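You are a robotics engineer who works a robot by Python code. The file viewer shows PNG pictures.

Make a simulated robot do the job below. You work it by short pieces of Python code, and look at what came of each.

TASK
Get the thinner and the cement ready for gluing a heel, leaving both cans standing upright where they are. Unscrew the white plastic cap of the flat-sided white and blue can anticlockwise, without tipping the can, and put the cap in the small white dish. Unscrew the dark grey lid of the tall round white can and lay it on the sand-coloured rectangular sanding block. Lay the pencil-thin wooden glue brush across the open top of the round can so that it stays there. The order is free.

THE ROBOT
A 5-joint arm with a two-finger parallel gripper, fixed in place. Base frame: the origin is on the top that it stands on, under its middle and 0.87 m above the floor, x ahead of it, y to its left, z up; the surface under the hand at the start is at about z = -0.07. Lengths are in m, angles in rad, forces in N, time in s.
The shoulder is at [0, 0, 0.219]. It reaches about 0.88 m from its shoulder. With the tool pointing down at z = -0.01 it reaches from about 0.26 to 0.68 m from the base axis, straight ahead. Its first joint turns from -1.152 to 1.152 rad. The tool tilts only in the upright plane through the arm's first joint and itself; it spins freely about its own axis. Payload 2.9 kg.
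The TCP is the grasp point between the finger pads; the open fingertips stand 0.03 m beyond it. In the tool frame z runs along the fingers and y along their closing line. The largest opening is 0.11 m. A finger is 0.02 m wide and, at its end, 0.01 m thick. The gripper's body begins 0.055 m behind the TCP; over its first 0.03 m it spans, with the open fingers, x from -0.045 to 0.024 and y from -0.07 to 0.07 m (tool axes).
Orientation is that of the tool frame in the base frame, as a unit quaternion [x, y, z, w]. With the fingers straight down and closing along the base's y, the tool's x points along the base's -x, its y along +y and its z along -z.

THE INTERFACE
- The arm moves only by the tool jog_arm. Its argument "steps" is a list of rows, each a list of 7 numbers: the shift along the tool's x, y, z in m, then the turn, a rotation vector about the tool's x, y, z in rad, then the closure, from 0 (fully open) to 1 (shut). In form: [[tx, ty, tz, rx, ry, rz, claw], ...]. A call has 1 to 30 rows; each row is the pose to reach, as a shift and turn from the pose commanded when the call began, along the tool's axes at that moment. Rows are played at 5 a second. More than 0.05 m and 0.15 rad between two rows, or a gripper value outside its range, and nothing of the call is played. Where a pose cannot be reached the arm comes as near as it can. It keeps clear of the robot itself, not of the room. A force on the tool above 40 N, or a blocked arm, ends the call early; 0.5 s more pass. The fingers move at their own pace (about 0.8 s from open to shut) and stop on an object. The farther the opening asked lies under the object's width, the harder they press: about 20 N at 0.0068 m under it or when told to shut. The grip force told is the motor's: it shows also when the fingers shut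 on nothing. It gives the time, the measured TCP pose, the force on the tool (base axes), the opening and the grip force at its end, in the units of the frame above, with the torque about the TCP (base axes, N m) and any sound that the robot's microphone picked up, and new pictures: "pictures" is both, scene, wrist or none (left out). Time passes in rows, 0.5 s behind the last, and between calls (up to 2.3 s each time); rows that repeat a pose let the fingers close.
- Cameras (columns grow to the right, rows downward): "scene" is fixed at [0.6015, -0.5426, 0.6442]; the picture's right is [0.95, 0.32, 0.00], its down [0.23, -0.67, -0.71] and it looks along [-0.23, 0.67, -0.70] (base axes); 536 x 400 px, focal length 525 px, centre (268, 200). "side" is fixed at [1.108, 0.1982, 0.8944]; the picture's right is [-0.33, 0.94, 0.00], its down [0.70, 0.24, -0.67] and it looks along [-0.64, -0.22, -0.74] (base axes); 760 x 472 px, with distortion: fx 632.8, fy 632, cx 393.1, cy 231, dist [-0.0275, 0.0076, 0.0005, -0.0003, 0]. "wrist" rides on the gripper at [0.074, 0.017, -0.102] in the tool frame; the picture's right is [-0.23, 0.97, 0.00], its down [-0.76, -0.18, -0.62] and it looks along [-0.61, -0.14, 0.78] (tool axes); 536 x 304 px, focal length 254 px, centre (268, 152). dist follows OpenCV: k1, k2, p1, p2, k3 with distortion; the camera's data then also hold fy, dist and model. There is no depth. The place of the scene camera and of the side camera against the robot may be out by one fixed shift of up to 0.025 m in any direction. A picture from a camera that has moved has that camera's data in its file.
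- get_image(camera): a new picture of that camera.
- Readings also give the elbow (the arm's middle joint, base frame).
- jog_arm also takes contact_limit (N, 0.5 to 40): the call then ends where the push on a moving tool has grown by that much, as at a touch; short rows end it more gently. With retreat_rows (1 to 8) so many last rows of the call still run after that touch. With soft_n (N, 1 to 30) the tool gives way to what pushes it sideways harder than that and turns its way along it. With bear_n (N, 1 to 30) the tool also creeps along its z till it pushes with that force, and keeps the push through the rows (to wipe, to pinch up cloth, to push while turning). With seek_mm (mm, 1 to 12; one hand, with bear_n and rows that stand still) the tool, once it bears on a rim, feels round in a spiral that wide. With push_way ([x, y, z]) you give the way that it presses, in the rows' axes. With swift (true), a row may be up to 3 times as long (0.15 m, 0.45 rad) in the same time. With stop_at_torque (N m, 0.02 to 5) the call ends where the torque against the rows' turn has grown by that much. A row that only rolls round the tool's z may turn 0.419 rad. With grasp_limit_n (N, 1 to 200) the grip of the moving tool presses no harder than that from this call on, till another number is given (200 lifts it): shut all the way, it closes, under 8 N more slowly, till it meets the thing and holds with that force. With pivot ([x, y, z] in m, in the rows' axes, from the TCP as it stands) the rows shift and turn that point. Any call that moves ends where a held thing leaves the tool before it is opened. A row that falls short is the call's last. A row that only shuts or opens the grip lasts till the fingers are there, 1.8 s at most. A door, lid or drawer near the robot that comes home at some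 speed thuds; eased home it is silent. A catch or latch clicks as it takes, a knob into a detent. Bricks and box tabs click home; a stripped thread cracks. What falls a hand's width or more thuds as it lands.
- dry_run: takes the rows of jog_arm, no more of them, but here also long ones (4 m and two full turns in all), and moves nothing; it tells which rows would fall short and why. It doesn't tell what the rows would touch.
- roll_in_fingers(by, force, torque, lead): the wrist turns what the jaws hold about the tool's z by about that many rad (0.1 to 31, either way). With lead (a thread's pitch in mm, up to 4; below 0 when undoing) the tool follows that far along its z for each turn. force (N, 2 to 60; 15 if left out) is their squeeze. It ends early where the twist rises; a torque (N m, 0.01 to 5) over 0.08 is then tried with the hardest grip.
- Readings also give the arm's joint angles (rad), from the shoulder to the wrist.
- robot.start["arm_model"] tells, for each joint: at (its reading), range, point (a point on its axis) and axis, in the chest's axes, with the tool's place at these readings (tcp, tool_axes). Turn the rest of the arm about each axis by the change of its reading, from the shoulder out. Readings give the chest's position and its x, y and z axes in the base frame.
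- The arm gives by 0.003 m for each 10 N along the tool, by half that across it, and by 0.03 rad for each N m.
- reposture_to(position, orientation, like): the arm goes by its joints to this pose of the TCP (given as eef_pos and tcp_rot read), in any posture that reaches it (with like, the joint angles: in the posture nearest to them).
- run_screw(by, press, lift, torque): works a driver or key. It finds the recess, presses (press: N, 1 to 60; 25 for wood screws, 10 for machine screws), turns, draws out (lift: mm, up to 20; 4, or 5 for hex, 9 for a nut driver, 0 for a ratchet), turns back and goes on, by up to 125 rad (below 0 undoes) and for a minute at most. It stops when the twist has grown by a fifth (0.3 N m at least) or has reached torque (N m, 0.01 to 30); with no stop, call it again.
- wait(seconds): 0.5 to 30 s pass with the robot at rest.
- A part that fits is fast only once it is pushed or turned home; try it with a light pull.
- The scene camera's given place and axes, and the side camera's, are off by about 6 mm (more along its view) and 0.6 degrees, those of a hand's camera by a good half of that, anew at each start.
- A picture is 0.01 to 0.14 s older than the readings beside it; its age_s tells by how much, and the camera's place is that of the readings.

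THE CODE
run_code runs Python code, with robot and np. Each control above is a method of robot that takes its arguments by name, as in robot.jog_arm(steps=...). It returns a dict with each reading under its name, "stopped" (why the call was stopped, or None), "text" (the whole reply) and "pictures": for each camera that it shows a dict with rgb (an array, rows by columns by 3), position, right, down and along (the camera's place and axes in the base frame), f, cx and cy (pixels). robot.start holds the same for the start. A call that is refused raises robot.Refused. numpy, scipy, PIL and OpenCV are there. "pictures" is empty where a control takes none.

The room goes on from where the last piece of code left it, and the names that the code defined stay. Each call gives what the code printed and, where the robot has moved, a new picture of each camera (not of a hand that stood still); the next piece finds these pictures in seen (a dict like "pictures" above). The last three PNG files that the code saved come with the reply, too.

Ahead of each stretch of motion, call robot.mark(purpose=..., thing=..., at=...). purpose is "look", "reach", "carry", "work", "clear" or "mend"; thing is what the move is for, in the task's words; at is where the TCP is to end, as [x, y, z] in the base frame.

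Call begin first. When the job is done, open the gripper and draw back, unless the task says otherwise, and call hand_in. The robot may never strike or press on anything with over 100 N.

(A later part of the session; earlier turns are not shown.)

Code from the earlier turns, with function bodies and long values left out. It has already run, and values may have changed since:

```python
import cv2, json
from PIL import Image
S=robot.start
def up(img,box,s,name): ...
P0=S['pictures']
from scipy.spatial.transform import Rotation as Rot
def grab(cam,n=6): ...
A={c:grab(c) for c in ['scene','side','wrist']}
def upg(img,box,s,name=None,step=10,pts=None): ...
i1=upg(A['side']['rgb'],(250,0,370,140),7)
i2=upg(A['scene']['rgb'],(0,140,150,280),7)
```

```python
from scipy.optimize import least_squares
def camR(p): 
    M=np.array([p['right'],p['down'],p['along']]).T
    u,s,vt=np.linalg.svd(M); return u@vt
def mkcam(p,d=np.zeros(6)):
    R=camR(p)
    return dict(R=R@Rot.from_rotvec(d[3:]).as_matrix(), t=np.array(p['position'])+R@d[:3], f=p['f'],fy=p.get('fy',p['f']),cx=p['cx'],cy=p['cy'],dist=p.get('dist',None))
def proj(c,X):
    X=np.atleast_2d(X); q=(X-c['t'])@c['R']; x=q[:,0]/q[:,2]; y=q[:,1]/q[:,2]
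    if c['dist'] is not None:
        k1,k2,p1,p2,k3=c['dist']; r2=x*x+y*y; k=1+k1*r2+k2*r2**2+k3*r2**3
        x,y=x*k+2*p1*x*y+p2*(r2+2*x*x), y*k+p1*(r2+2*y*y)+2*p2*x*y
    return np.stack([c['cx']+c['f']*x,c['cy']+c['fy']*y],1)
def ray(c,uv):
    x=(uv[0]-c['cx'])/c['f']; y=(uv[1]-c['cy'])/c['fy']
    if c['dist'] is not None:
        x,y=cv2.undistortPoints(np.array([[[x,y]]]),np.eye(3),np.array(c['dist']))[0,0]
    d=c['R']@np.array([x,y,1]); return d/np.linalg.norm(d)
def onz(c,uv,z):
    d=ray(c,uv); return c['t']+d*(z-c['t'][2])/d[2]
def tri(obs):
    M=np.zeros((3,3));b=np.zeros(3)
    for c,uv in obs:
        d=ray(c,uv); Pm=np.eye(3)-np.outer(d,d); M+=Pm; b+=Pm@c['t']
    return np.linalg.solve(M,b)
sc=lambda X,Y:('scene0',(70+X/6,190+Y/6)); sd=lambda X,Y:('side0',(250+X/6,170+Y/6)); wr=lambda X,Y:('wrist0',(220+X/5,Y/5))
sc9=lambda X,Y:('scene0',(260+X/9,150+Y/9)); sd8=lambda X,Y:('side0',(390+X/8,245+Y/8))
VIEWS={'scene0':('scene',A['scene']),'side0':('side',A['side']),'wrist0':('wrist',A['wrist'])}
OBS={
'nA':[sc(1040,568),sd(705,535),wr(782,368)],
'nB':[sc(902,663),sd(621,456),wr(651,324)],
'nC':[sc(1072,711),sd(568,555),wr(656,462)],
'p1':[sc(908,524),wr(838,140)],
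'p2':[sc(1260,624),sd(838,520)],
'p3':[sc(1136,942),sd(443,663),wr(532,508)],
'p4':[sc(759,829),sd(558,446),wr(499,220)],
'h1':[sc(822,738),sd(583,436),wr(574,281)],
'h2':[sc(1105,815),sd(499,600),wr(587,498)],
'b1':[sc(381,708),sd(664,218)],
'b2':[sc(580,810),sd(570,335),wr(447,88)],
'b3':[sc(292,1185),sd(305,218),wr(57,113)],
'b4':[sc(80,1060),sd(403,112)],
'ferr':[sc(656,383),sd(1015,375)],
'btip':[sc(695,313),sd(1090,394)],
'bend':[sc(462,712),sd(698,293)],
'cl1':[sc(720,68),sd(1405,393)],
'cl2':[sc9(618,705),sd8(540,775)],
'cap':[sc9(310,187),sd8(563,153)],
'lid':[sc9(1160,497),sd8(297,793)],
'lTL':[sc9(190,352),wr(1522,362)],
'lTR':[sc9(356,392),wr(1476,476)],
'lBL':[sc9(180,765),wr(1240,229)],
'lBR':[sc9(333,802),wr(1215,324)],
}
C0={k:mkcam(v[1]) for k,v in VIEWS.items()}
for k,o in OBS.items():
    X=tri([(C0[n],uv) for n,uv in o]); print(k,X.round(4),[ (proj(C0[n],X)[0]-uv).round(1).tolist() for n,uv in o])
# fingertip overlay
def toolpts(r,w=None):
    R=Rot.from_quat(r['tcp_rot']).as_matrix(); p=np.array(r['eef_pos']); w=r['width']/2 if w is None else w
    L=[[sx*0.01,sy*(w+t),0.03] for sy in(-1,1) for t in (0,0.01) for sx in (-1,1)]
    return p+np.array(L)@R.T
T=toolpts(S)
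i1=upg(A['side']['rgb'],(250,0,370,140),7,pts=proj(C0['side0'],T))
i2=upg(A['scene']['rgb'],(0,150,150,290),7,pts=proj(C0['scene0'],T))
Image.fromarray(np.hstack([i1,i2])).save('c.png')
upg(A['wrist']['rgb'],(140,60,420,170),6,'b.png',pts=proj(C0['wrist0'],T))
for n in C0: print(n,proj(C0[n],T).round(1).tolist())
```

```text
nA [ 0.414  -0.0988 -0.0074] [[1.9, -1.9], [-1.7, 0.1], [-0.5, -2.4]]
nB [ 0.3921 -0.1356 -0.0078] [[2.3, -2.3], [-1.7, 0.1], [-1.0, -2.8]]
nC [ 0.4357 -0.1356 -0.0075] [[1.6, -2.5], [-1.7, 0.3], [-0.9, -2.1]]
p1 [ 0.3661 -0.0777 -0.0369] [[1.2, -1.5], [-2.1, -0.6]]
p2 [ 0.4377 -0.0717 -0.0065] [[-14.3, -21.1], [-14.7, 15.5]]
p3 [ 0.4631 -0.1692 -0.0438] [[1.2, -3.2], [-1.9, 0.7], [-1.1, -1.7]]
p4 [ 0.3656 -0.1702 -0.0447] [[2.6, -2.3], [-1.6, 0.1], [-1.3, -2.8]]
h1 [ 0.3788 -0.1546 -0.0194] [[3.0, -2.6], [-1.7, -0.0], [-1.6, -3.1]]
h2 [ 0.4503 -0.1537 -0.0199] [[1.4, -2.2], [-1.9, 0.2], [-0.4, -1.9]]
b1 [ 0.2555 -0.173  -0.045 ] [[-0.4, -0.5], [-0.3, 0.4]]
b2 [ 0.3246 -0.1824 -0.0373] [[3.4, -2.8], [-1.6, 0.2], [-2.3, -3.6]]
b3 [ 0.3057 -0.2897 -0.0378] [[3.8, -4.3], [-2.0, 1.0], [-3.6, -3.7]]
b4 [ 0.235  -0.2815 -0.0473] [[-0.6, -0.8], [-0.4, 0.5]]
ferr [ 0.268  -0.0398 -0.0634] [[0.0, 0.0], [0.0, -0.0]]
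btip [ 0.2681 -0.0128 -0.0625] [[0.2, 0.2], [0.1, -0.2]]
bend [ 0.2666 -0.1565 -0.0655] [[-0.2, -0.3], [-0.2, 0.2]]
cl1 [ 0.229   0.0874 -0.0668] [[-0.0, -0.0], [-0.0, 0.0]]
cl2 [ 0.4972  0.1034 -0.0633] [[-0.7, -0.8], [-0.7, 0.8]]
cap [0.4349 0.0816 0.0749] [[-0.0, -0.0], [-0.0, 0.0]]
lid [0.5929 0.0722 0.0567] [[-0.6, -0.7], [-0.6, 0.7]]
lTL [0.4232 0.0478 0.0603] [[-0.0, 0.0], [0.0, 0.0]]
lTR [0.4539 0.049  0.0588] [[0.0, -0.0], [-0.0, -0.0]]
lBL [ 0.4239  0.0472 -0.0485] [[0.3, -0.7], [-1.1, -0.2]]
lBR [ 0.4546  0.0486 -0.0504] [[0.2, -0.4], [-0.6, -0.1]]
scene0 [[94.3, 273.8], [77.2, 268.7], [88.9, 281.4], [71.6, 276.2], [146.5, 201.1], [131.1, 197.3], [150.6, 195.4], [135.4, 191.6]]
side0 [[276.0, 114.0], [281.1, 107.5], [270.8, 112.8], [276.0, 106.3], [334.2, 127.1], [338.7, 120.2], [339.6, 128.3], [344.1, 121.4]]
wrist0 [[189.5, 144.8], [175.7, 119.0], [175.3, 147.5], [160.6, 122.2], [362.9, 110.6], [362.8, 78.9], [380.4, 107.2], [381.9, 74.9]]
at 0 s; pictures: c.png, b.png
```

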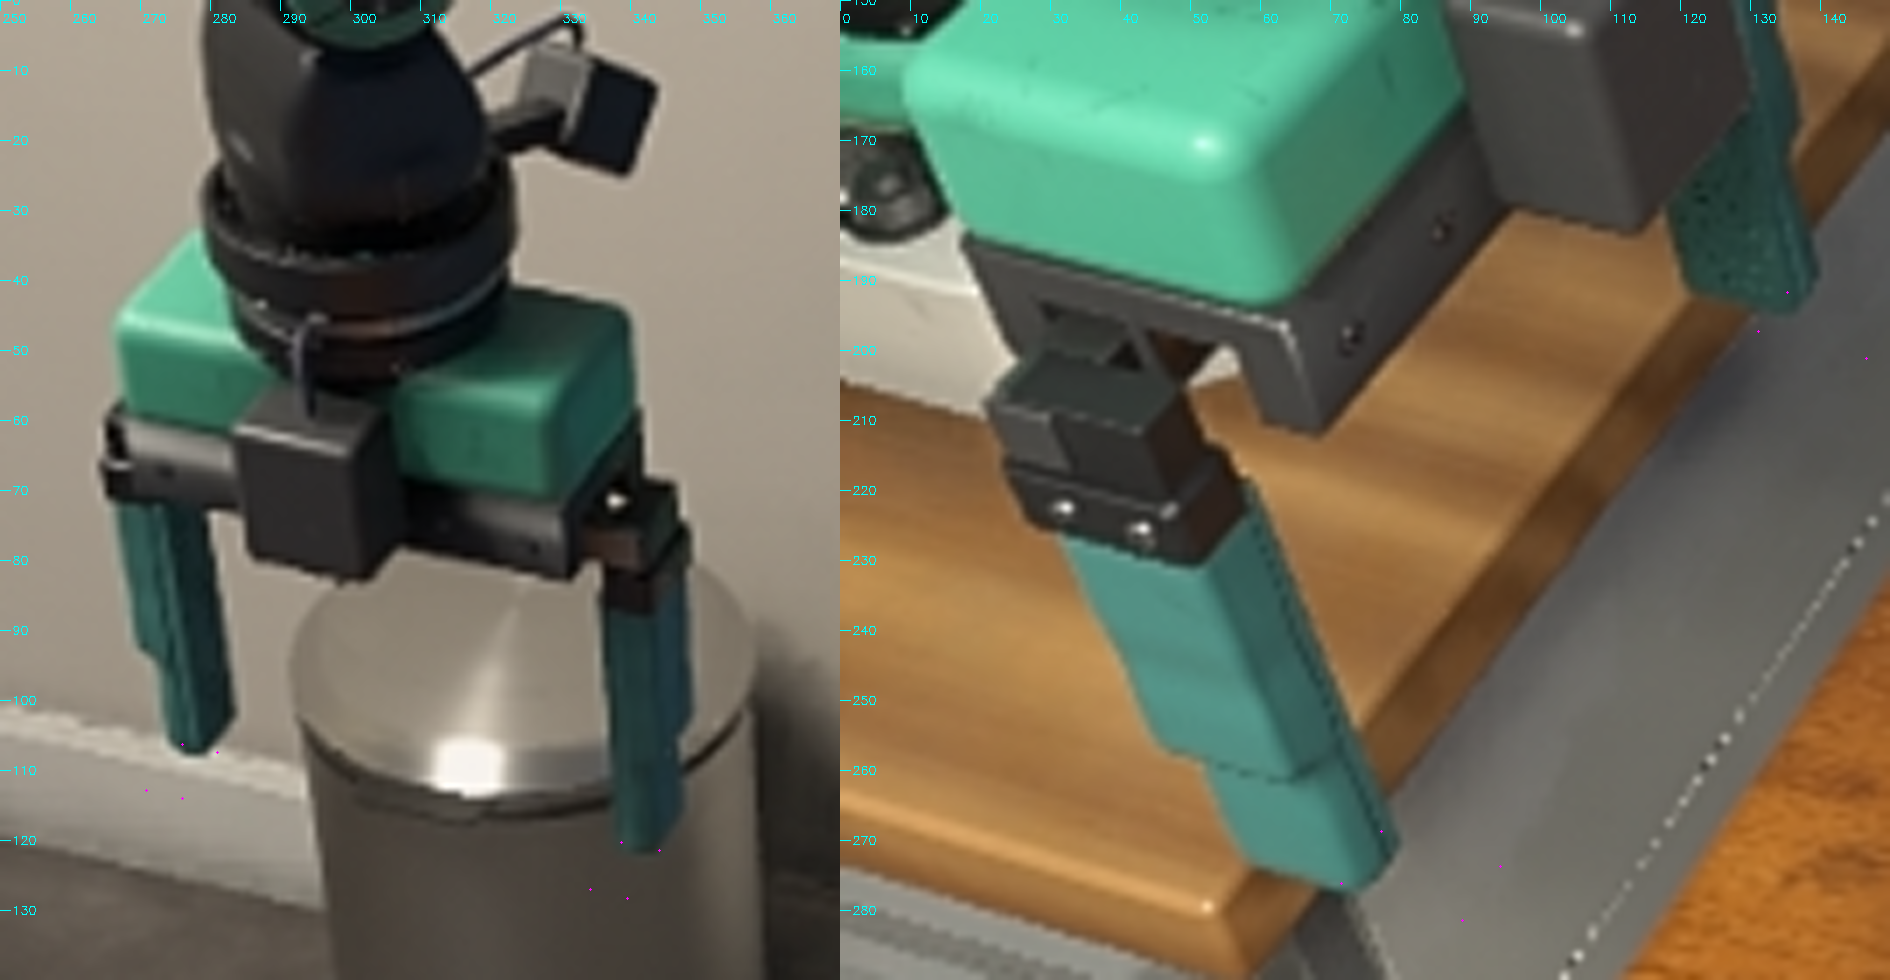

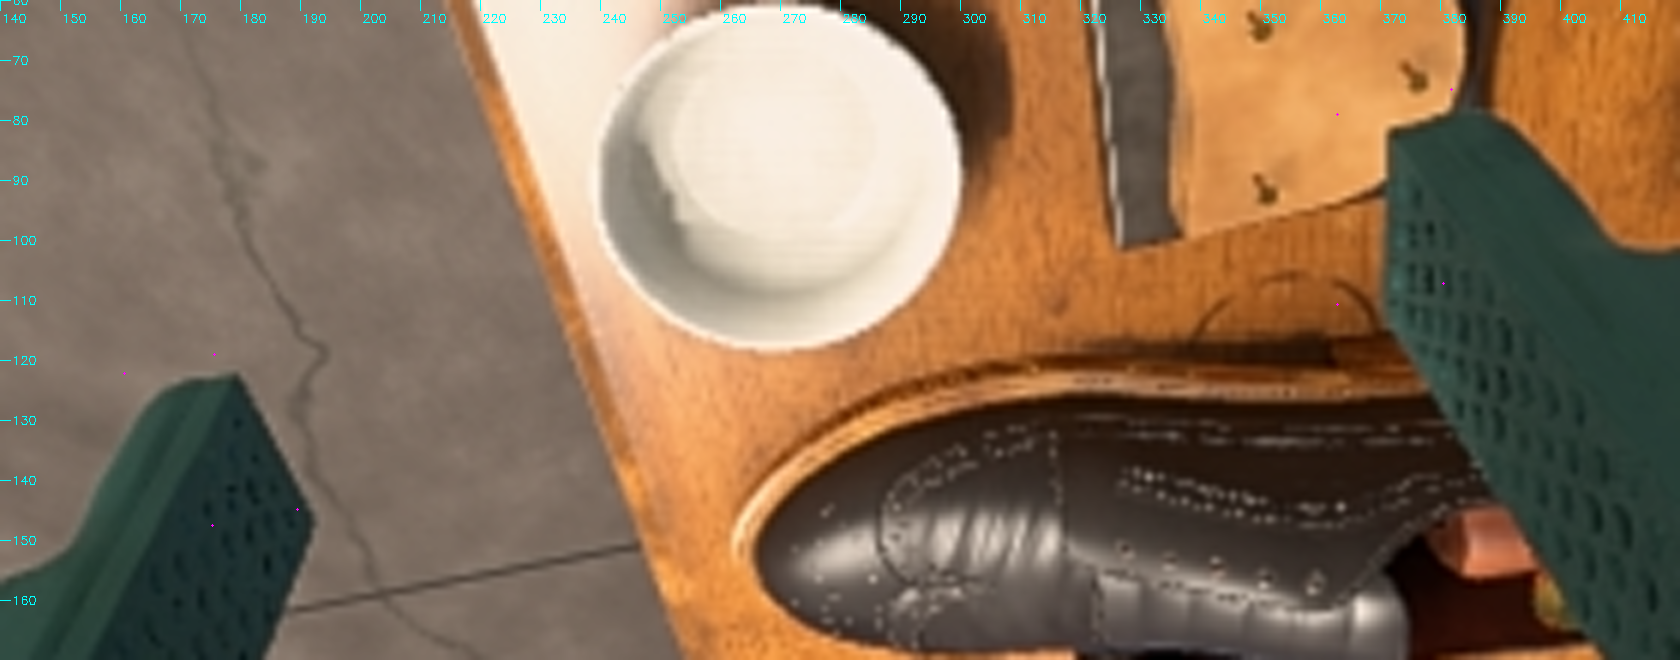

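```python
OBS['p1']=[sc(908,524),wr(838,140),sd(838,520)]
OBS['p2']=[sc(1260,624),sd(740,752)]
POSE={'scene0':S,'side0':S,'wrist0':S}
# view, sx, sy, outer, uv, sigma
TOBS=[('wrist0',1,-1,0,(179.5,122.3),.7),('wrist0',-1,-1,0,(192.5,146.8),.7),('wrist0',1,1,0,(371.3,81.7),.7),('wrist0',-1,1,0,(370.8,113.5),1),
('scene0',1,1,0,(120.7,191.3),.7),('scene0',-1,1,0,(136,195),.7),('scene0',-1,-1,0,(80,270.8),.7),('scene0',-1,-1,1,(74.3,277.8),1.2),('scene0',1,-1,1,(57.5,273),1.2),
('side0',-1,-1,0,(279.3,108),.7),('side0',1,-1,0,(283.7,101.7),.7),('side0',-1,1,0,(338.2,121.2),.7),('side0',-1,1,1,(343.5,122.3),1.2),('side0',1,1,1,(347.5,115.5),1.2)]
EQZ=[['p1','p2','p3','p4'],['b1','b2','b3','b4'],['nA','nB','nC'],['h1','h2'],['cl1','cl2'],['lTL','lTR'],['lBL','lBR']]
EQXY=[['lTL','lBL'],['lTR','lBR']]
def cam_of(kind,p,x):
    i={'scene':0,'side':6,'wrist':12}[kind]
    c=mkcam(p,x[i:i+6])
    if kind!='wrist': c['t']=c['t']+x[18:21]
    return c
def solve(verbose=True):
    names=list(OBS)
    X0=np.array([tri([(mkcam(VIEWS[n][1]),uv) for n,uv in OBS[k]]) for k in names])
    def res(x):
        C={k:cam_of(v[0],v[1],x) for k,v in VIEWS.items()}
        X=dict(zip(names,x[23:].reshape(-1,3))); r=[]
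        for k in names:
            for n,uv in OBS[k]: r+=list((proj(C[n],X[k])[0]-uv)/0.5)
        for n,sx,sy,o,uv,sg in TOBS:
            q=POSE[n]; R=Rot.from_quat(q['tcp_rot']).as_matrix()
            Xw=np.array(q['eef_pos'])+R@np.array([sx*(0.01+x[22]),sy*(q['width']/2+0.009*o),0.03+x[21]])
            r+=list((proj(C[n],Xw)[0]-uv)/sg)
        for g in EQZ:
            z=np.array([X[k][2] for k in g]); r+=list((z-z.mean())/0.0007)
        for a,b in EQXY: r+=list((X[a]-X[b])[:2]/0.0005)
        sg=np.array([.004,.004,.008,.007,.007,.007]*2+[.002,.002,.004,.004,.004,.004]+[.012]*3+[.002,.001])
        r+=list(x[:23]/sg); return np.array(r)
    s=least_squares(res,np.r_[np.zeros(23),X0.ravel()],loss='soft_l1',f_scale=2,x_scale=0.01)
    x=s.x; X=dict(zip(names,x[23:].reshape(-1,3)))
    cov=np.linalg.inv(s.jac.T@s.jac); sd_=np.sqrt(np.diag(cov))[23:].reshape(-1,3)
    C={k:cam_of(v[0],v[1],x) for k,v in VIEWS.items()}
    if verbose:
        print('cost',s.cost); print(x[:18].reshape(3,6).round(4),x[18:23].round(4))
        for k,e in zip(names,sd_): print(k,X[k].round(4),(e*1000).round(1),[ (proj(C[n],X[k])[0]-uv).round(1).tolist() for n,uv in OBS[k]])
    return x,X,C
xs,PT,C=solve()
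```

```text
cost 16.86415485592999
[[ 0.0012 -0.002   0.0151 -0.0024  0.0002  0.0021]
 [-0.0038 -0.0003  0.0027  0.0011 -0.0012 -0.0012]
 [-0.0032 -0.0011  0.0024  0.0003  0.0007 -0.0017]] [ 0.0054  0.0007 -0.0079 -0.0014 -0.0004]
nA [ 0.419  -0.1    -0.0135] [1.  1.  2.6] [[0.0, 0.1], [0.1, -0.0], [-0.0, 0.0]]
nB [ 0.3973 -0.1368 -0.0136] [0.9 0.9 2.6] [[0.1, 0.0], [0.0, -0.2], [0.0, 0.0]]
nC [ 0.4409 -0.1367 -0.0134] [1.  1.  2.6] [[-0.1, 0.0], [0.1, 0.1], [-0.0, 0.0]]
p1 [ 0.3705 -0.0739 -0.05  ] [1.  1.2 2.8] [[0.0, 0.4], [0.2, 0.0], [0.1, -0.1]]
p2 [ 0.4681 -0.0723 -0.0506] [1.3 1.4 2.8] [[0.0, -0.6], [-0.6, -0.0]]
p3 [ 0.4681 -0.1702 -0.0498] [1.2 1.  2.8] [[-0.2, 0.0], [-0.1, 0.5], [0.1, -0.1]]
p4 [ 0.3708 -0.1711 -0.0501] [0.9 0.9 2.8] [[-0.1, 0.4], [0.2, -0.2], [0.3, 0.1]]
h1 [ 0.384  -0.1557 -0.0251] [0.9 0.9 2.6] [[0.4, -0.0], [0.1, -0.3], [-0.2, -0.2]]
h2 [ 0.4553 -0.1548 -0.0252] [1.1 1.  2.6] [[-0.2, 0.4], [-0.1, -0.2], [0.7, 0.1]]
b1 [ 0.2696 -0.1734 -0.0421] [1.2 1.1 2.9] [[-0.1, 0.0], [0.1, 0.2]]
b2 [ 0.3299 -0.1833 -0.0425] [0.9 0.9 2.8] [[0.1, -0.2], [0.1, -0.2], [-0.2, 0.1]]
b3 [ 0.3116 -0.29   -0.0423] [0.9 0.9 2.8] [[-0.4, -0.3], [-0.3, 0.5], [0.0, 0.1]]
b4 [ 0.2511 -0.2795 -0.0421] [1.3 1.1 2.9] [[-0.1, 0.0], [0.1, 0.2]]
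ferr [ 0.2805 -0.0426 -0.062 ] [1.5 1.5 3.4] [[0.1, 0.2], [0.1, -0.2]]
btip [ 0.2804 -0.016  -0.0615] [1.6 1.6 3.5] [[0.2, 0.3], [0.2, -0.4]]
bend [ 0.2804 -0.1573 -0.0621] [1.4 1.2 3.3] [[0.1, 0.1], [0.1, -0.2]]
cl1 [ 0.2416  0.0828 -0.0667] [1.9 2.1 3.5] [[-0.1, -0.2], [-0.1, 0.2]]
cl2 [ 0.5037  0.0994 -0.0666] [1.7 2.1 3.4] [[-0.3, -0.3], [-0.2, 0.4]]
cap [0.4426 0.0772 0.0706] [1.4 1.9 2.7] [[0.1, 0.1], [0.1, -0.1]]
lid [0.5976 0.0684 0.0511] [1.8 1.9 2.7] [[0.0, 0.0], [0.0, -0.0]]
lTL [0.4283 0.0532 0.048 ] [1.2 1.8 2.6] [[0.0, -0.1], [-0.1, 0.1]]
lTR [0.459  0.0531 0.048 ] [1.3 1.9 2.6] [[0.0, -0.3], [-0.2, 0.1]]
lBL [ 0.4284  0.0531 -0.0625] [1.2 1.9 3.2] [[0.2, -0.1], [-0.0, -0.3]]
lBR [ 0.459   0.053  -0.0626] [1.3 1.9 3.2] [[-0.0, 0.0], [0.2, -0.1]]
at 0 s; pictures: none, as the robot has not moved
```

```python
def circ(c,r,z=None,n=60):
    a=np.linspace(0,2*np.pi,n,endpoint=False); z=c[2] if z is None else z
    return np.stack([c[0]+r*np.cos(a),c[1]+r*np.sin(a),np.full(n,z)],1)
def rect(c,a,b,z,n=15):
    t=np.linspace(-1,1,n); L=[]
    for s in(-1,1):
        L+=[[c[0]+a*u,c[1]+s*b,z] for u in t]+[[c[0]+s*a,c[1]+b*u,z] for u in t]
    return np.array(L)
cap=PT['cap'];lid=PT['lid']
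M=np.vstack([circ(cap,0.0167),circ(cap,0.0167,cap[2]-0.017),rect((0.4555,0.0772),0.036,0.024,0.051),rect((0.4555,0.0772),0.036,0.024,-0.067),
 circ(lid,0.0222),circ(lid,0.0222,lid[2]-0.012),circ(lid,0.032,0.027),circ(lid,0.032,-0.067)])
upg(A['scene']['rgb'],(260,150,420,280),9,'a.png',pts=proj(C['scene0'],M))
upg(A['side']['rgb'],(390,245,500,405),8,'b.png',pts=proj(C['side0'],M))
# dish rim fit
rim={'scene0':[sc(555,1215),sc(600,1090),sc(700,1010),sc(800,985),sc(900,1005),sc(980,1080),sc(1015,1180)],
'side0':[sd(84,460),sd(130,380),sd(250,334),sd(350,365),sd(397,440),sd(340,535),sd(230,570),sd(130,540)],
'wrist0':[wr(97,450),wr(140,345),wr(250,299),wr(360,345),wr(402,440),wr(360,543),wr(250,592),wr(140,550)]}
def f(p):
    return [np.linalg.norm(onz(C[n],uv,p[2])[:2]-p[:2])-p[3] for n in rim for _,uv in rim[n]]
s=least_squares(f,[0.42,-0.27,-0.03,0.05]);print('dish',s.x,np.abs(s.fun).max()); DISH=s.x
# sprayer
print('nozzle',tri([(C['scene0'],(1335/3,402/3)),(C['side0'],(200+1092/4,150+840/4))]))
print('sprayer base front',onz(C['scene0'],(1290/3,685/3),-0.067), 'bottle',onz(C['scene0'],(1190/3,505/3),-0.067))
print('shoe knob',tri([(C['scene0'],(1027/3,823/3)),(C['side0'],(200+620/4,150+635/4))]))
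print('table back',onz(C['scene0'],(700/3,335/3),-0.067),onz(C['scene0'],(1600/3,505/3),-0.067))
for z in (0.3,0.4,0.5,0.6): print(z,onz(C['side0'],(587,0),z),onz(C['side0'],(453,472),z))
```

```text
dish [ 0.41975253 -0.26030181 -0.03336559  0.04975633] 0.0014568619888348372
nozzle [0.65505382 0.14847575 0.14221935]
sprayer base front [ 0.67508566  0.1566749  -0.067     ] bottle [ 0.59382154  0.29952699 -0.067     ]
shoe knob [ 0.55806835 -0.06732805  0.02903885]
table back [ 0.21410178  0.37595453 -0.067     ] [ 0.85218828  0.38647039 -0.067     ]
0.3 [-0.07812287  0.16599109  0.3       ] [0.87643035 0.1704248  0.3       ]
0.4 [0.12553895 0.1708863  0.4       ] [0.91684658 0.17456177 0.4       ]
0.5 [0.32920078 0.17578152 0.5       ] [0.9572628  0.17869873 0.5       ]
0.6 [0.5328626  0.18067673 0.6       ] [0.99767903 0.1828357  0.6       ]
at 0 s; pictures: a.png, b.png
```

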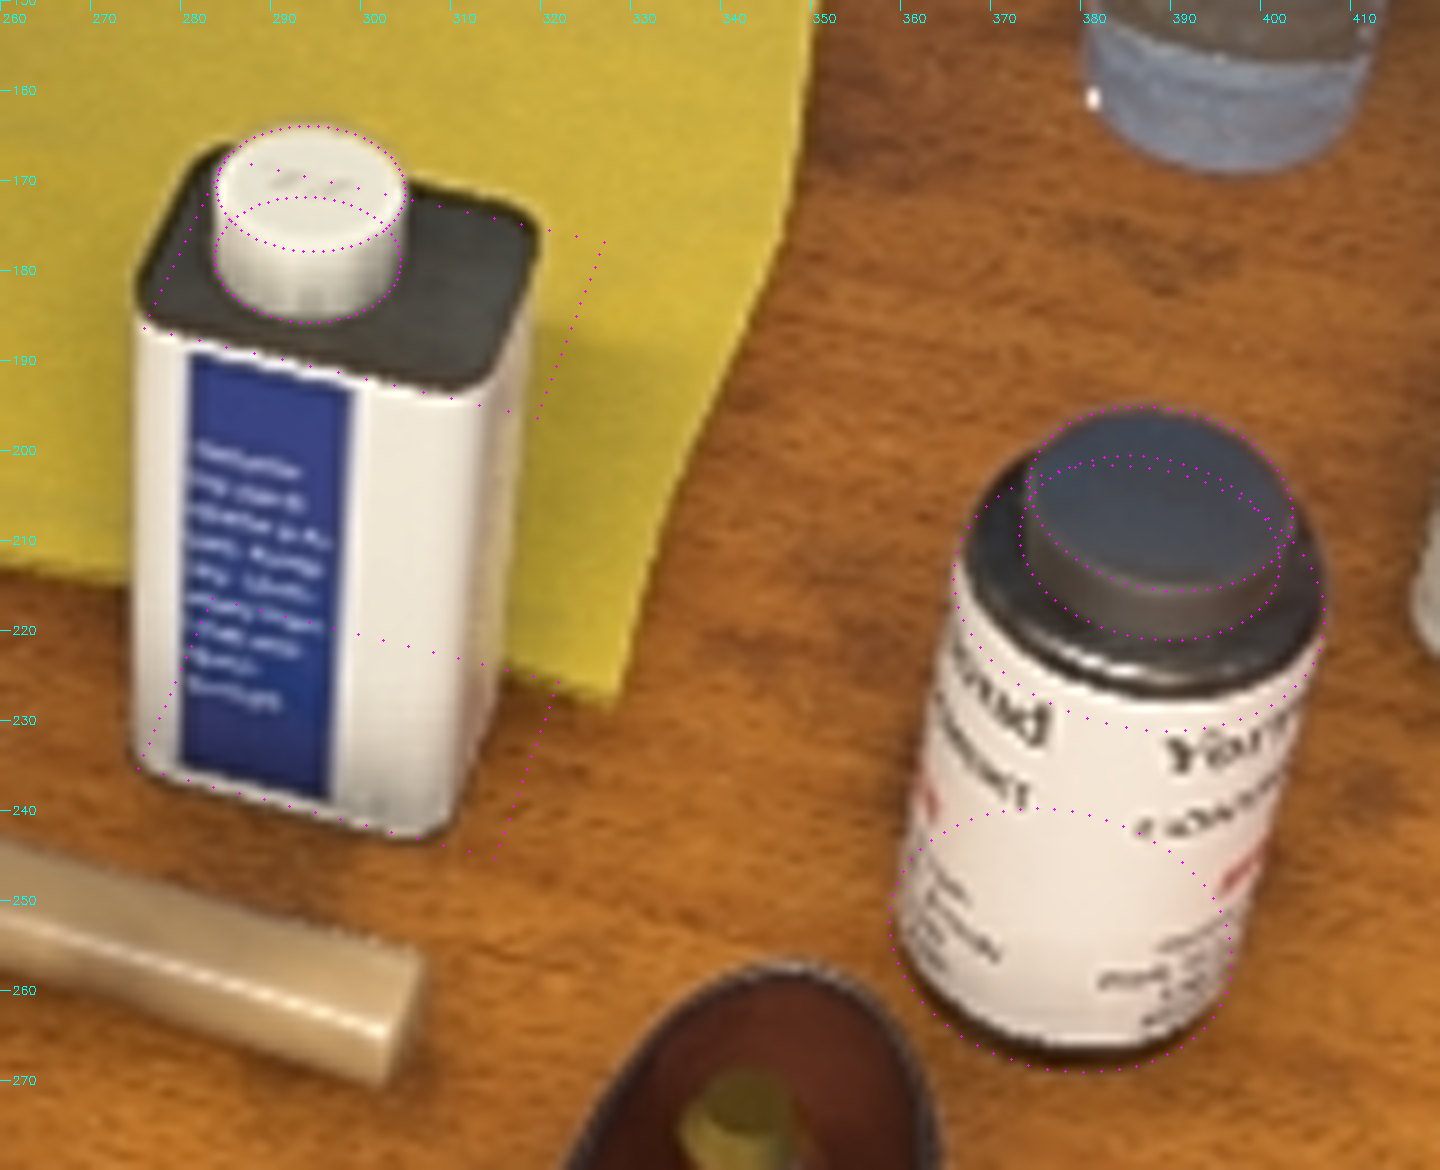

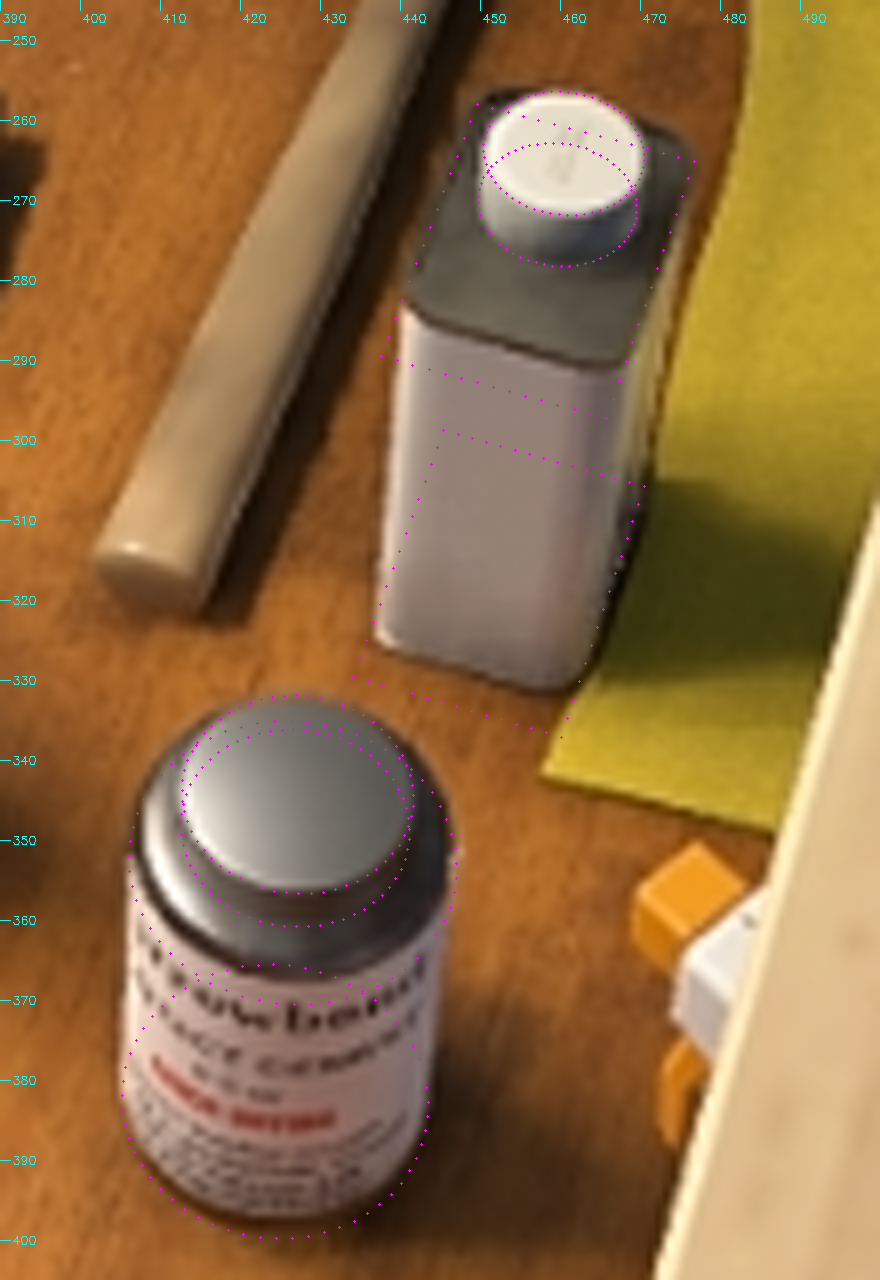

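```python
R0=np.diag([-1.,1,-1])
def Ry(yaw): return Rot.from_rotvec([0,0,yaw]).as_matrix()@R0
def yaw_of(r):
    j=r['joint angles']; y0=-(j[0]+j[6])
    M=Rot.from_quat(r['tcp_rot']).as_matrix()@R0.T; y=np.arctan2(M[1,0],M[0,0])
    return y+2*np.pi*round((y0-y)/(2*np.pi))
CMD=dict(p=np.array([0.3206,-0.2355,0.2484]),yaw=0.0,g=0.0)
def clo(w): return float(np.clip(1-w/0.11,0,1))
def rows_of(path):
    R=Ry(CMD['yaw'])
    return [[*map(float,R.T@(np.array(p)-CMD['p'])),0.,0.,float(-(y-CMD['yaw'])),float(g)] for p,y,g in path]
LOG=[]
def show(r):
    R=Rot.from_quat(r['tcp_rot']).as_matrix()
    print(r['text']); print('stopped:',r['stopped'],'| yaw',round(yaw_of(r),4),'toolz',R[:,2].round(4),'| CMD',CMD['p'].round(4),round(CMD['yaw'],4))
def play(path,**kw):
    r=robot.jog_arm(steps=rows_of(path),**kw); LOG.append(r)
    p,y,g=path[-1]
    if r['stopped'] or 'bear_n' in kw or 'soft_n' in kw: CMD.update(p=np.array(r['eef_pos']),yaw=yaw_of(r),g=g)
    else: CMD.update(p=np.array(p,float),yaw=y,g=g)
    show(r); return r
def trap(n,a=0.25):
    t=(np.arange(n*20)+.5)/(n*20); v=np.minimum(1,np.minimum(t,1-t)/a); s=np.cumsum(v)/v.sum(); return s[19::20]
def bez(P,n,a=0.25):
    P=np.array(P,float); u=np.linspace(0,1,400); Q=np.repeat(P[None],400,0)
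    while Q.shape[1]>1: Q=Q[:,:-1]*(1-u)[:,None,None]+Q[:,1:]*u[:,None,None]
    Q=Q[:,0]; L=np.r_[0,np.cumsum(np.linalg.norm(np.diff(Q,axis=0),axis=1))]+np.arange(400)*1e-12
    s=trap(n,a)*L[-1]; return np.stack([np.interp(s,L,Q[:,i]) for i in range(3)],1)
def mkpath(ctrl,yaw,g,n,a=0.35,yr=(0,1),gr=(0,1)):
    Q=bez([CMD['p']]+list(ctrl),n,a)
    def prof(rg,a):
        i0=int(round(rg[0]*n)); i1=int(round(rg[1]*n)); return np.r_[np.zeros(i0),trap(i1-i0,a),np.ones(n-i1)]
    Y=CMD['yaw']+(yaw-CMD['yaw'])*prof(yr,0.15); G=CMD['g']+(g-CMD['g'])*prof(gr,0.01)
    path=list(zip(Q,Y,np.clip(G,0,1)))
    print('max step',np.linalg.norm(np.diff(np.vstack([CMD['p'],Q]),axis=0),axis=1).max().round(4),np.abs(np.diff(np.r_[CMD['yaw'],Y])).max().round(3))
    return path
goal=np.array([cap[0],cap[1],0.125])
path=mkpath([[0.40,-0.03,0.24],[cap[0],cap[1],0.22],goal],-2.68,clo(0.056),23,gr=(0.3,0.8))
d=robot.dry_run(steps=rows_of(path)); print(d['text'])
```

```text
max step 0.0261 0.137
every row is in reach
at 0 s; pictures: scene, wrist, side
```

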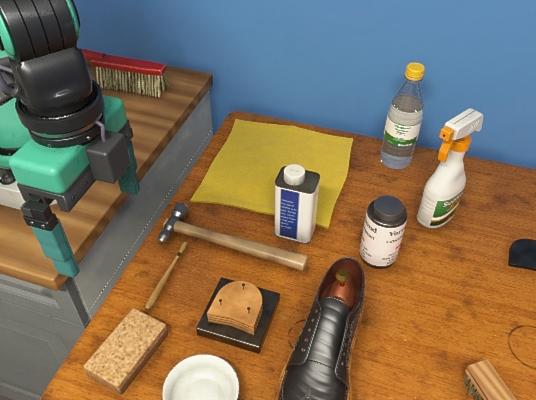

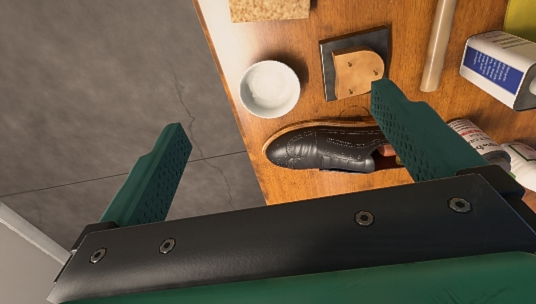

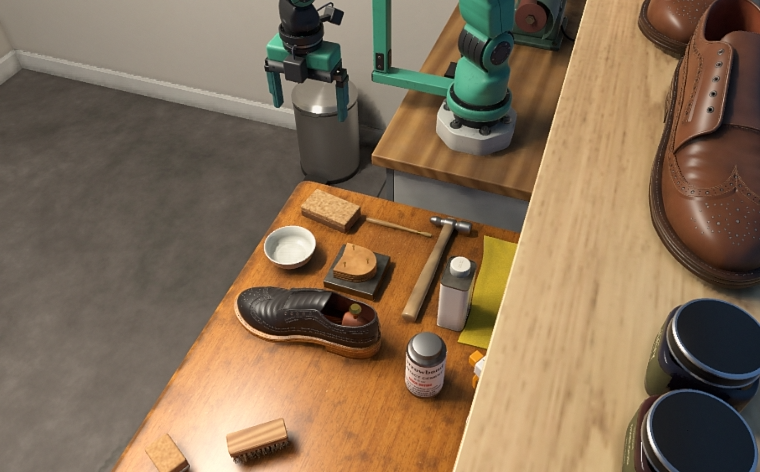

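```python
robot.mark(purpose='reach',thing='white plastic cap of the flat-sided can',at=[float(cap[0]),float(cap[1]),0.085])
r=play(path)
B={c:grab(c) for c in ['scene','side','wrist']}; rB=r
T=toolpts(r); T[:,2]+=0.0014
M=np.vstack([circ(cap,0.0167),T])
cw=cam_of('wrist',B['wrist'],xs)
upg(B['wrist']['rgb'],(0,0,536,304),3,'a.png',step=20,pts=proj(cw,np.vstack([M]+[PT[k] for k in PT])))
i1=upg(B['scene']['rgb'],(250,100,340,200),9,pts=proj(C['scene0'],M))
i2=upg(B['side']['rgb'],(415,200,505,300),9,pts=proj(C['side0'],M))
Image.fromarray(np.hstack([i1,i2])).save('b.png')
upg(B['wrist']['rgb'],(170,20,350,160),8,'c.png',pts=proj(cw,M))
```

```text
t: 5.2
eef_pos: [0.4427, 0.0783, 0.125]
tcp_rot: [0.974, 0.228, 0.0, -0.001]
wrist_force: [0.1, 0.1, -0.3]
moment: [-0.01, 0.0, -0.02]
width: 0.0559
grasp_force: 0.0
joint angles: [-0.175, 0.424, 0.0, 1.826, 0.0, 0.892, 2.854]
elbow: [0.1626, 0.0281, 0.5145]
joints allow a turn about the tool's z of: [0.0, -5.76]
chest position: [-0.0011, 0.0002, 0.2186]
chest axes: [[1.0, 0.0, 0.0], [0.0, 1.0, 0.0], [0.0, 0.0, 1.0]]
stopped: None | yaw -2.6817 toolz [-5.0e-04  1.9e-03 -1.0e+00] | CMD [0.4426 0.0772 0.125 ] -2.68
at 5 s; pictures: scene, wrist, side, a.png, b.png, c.png
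```

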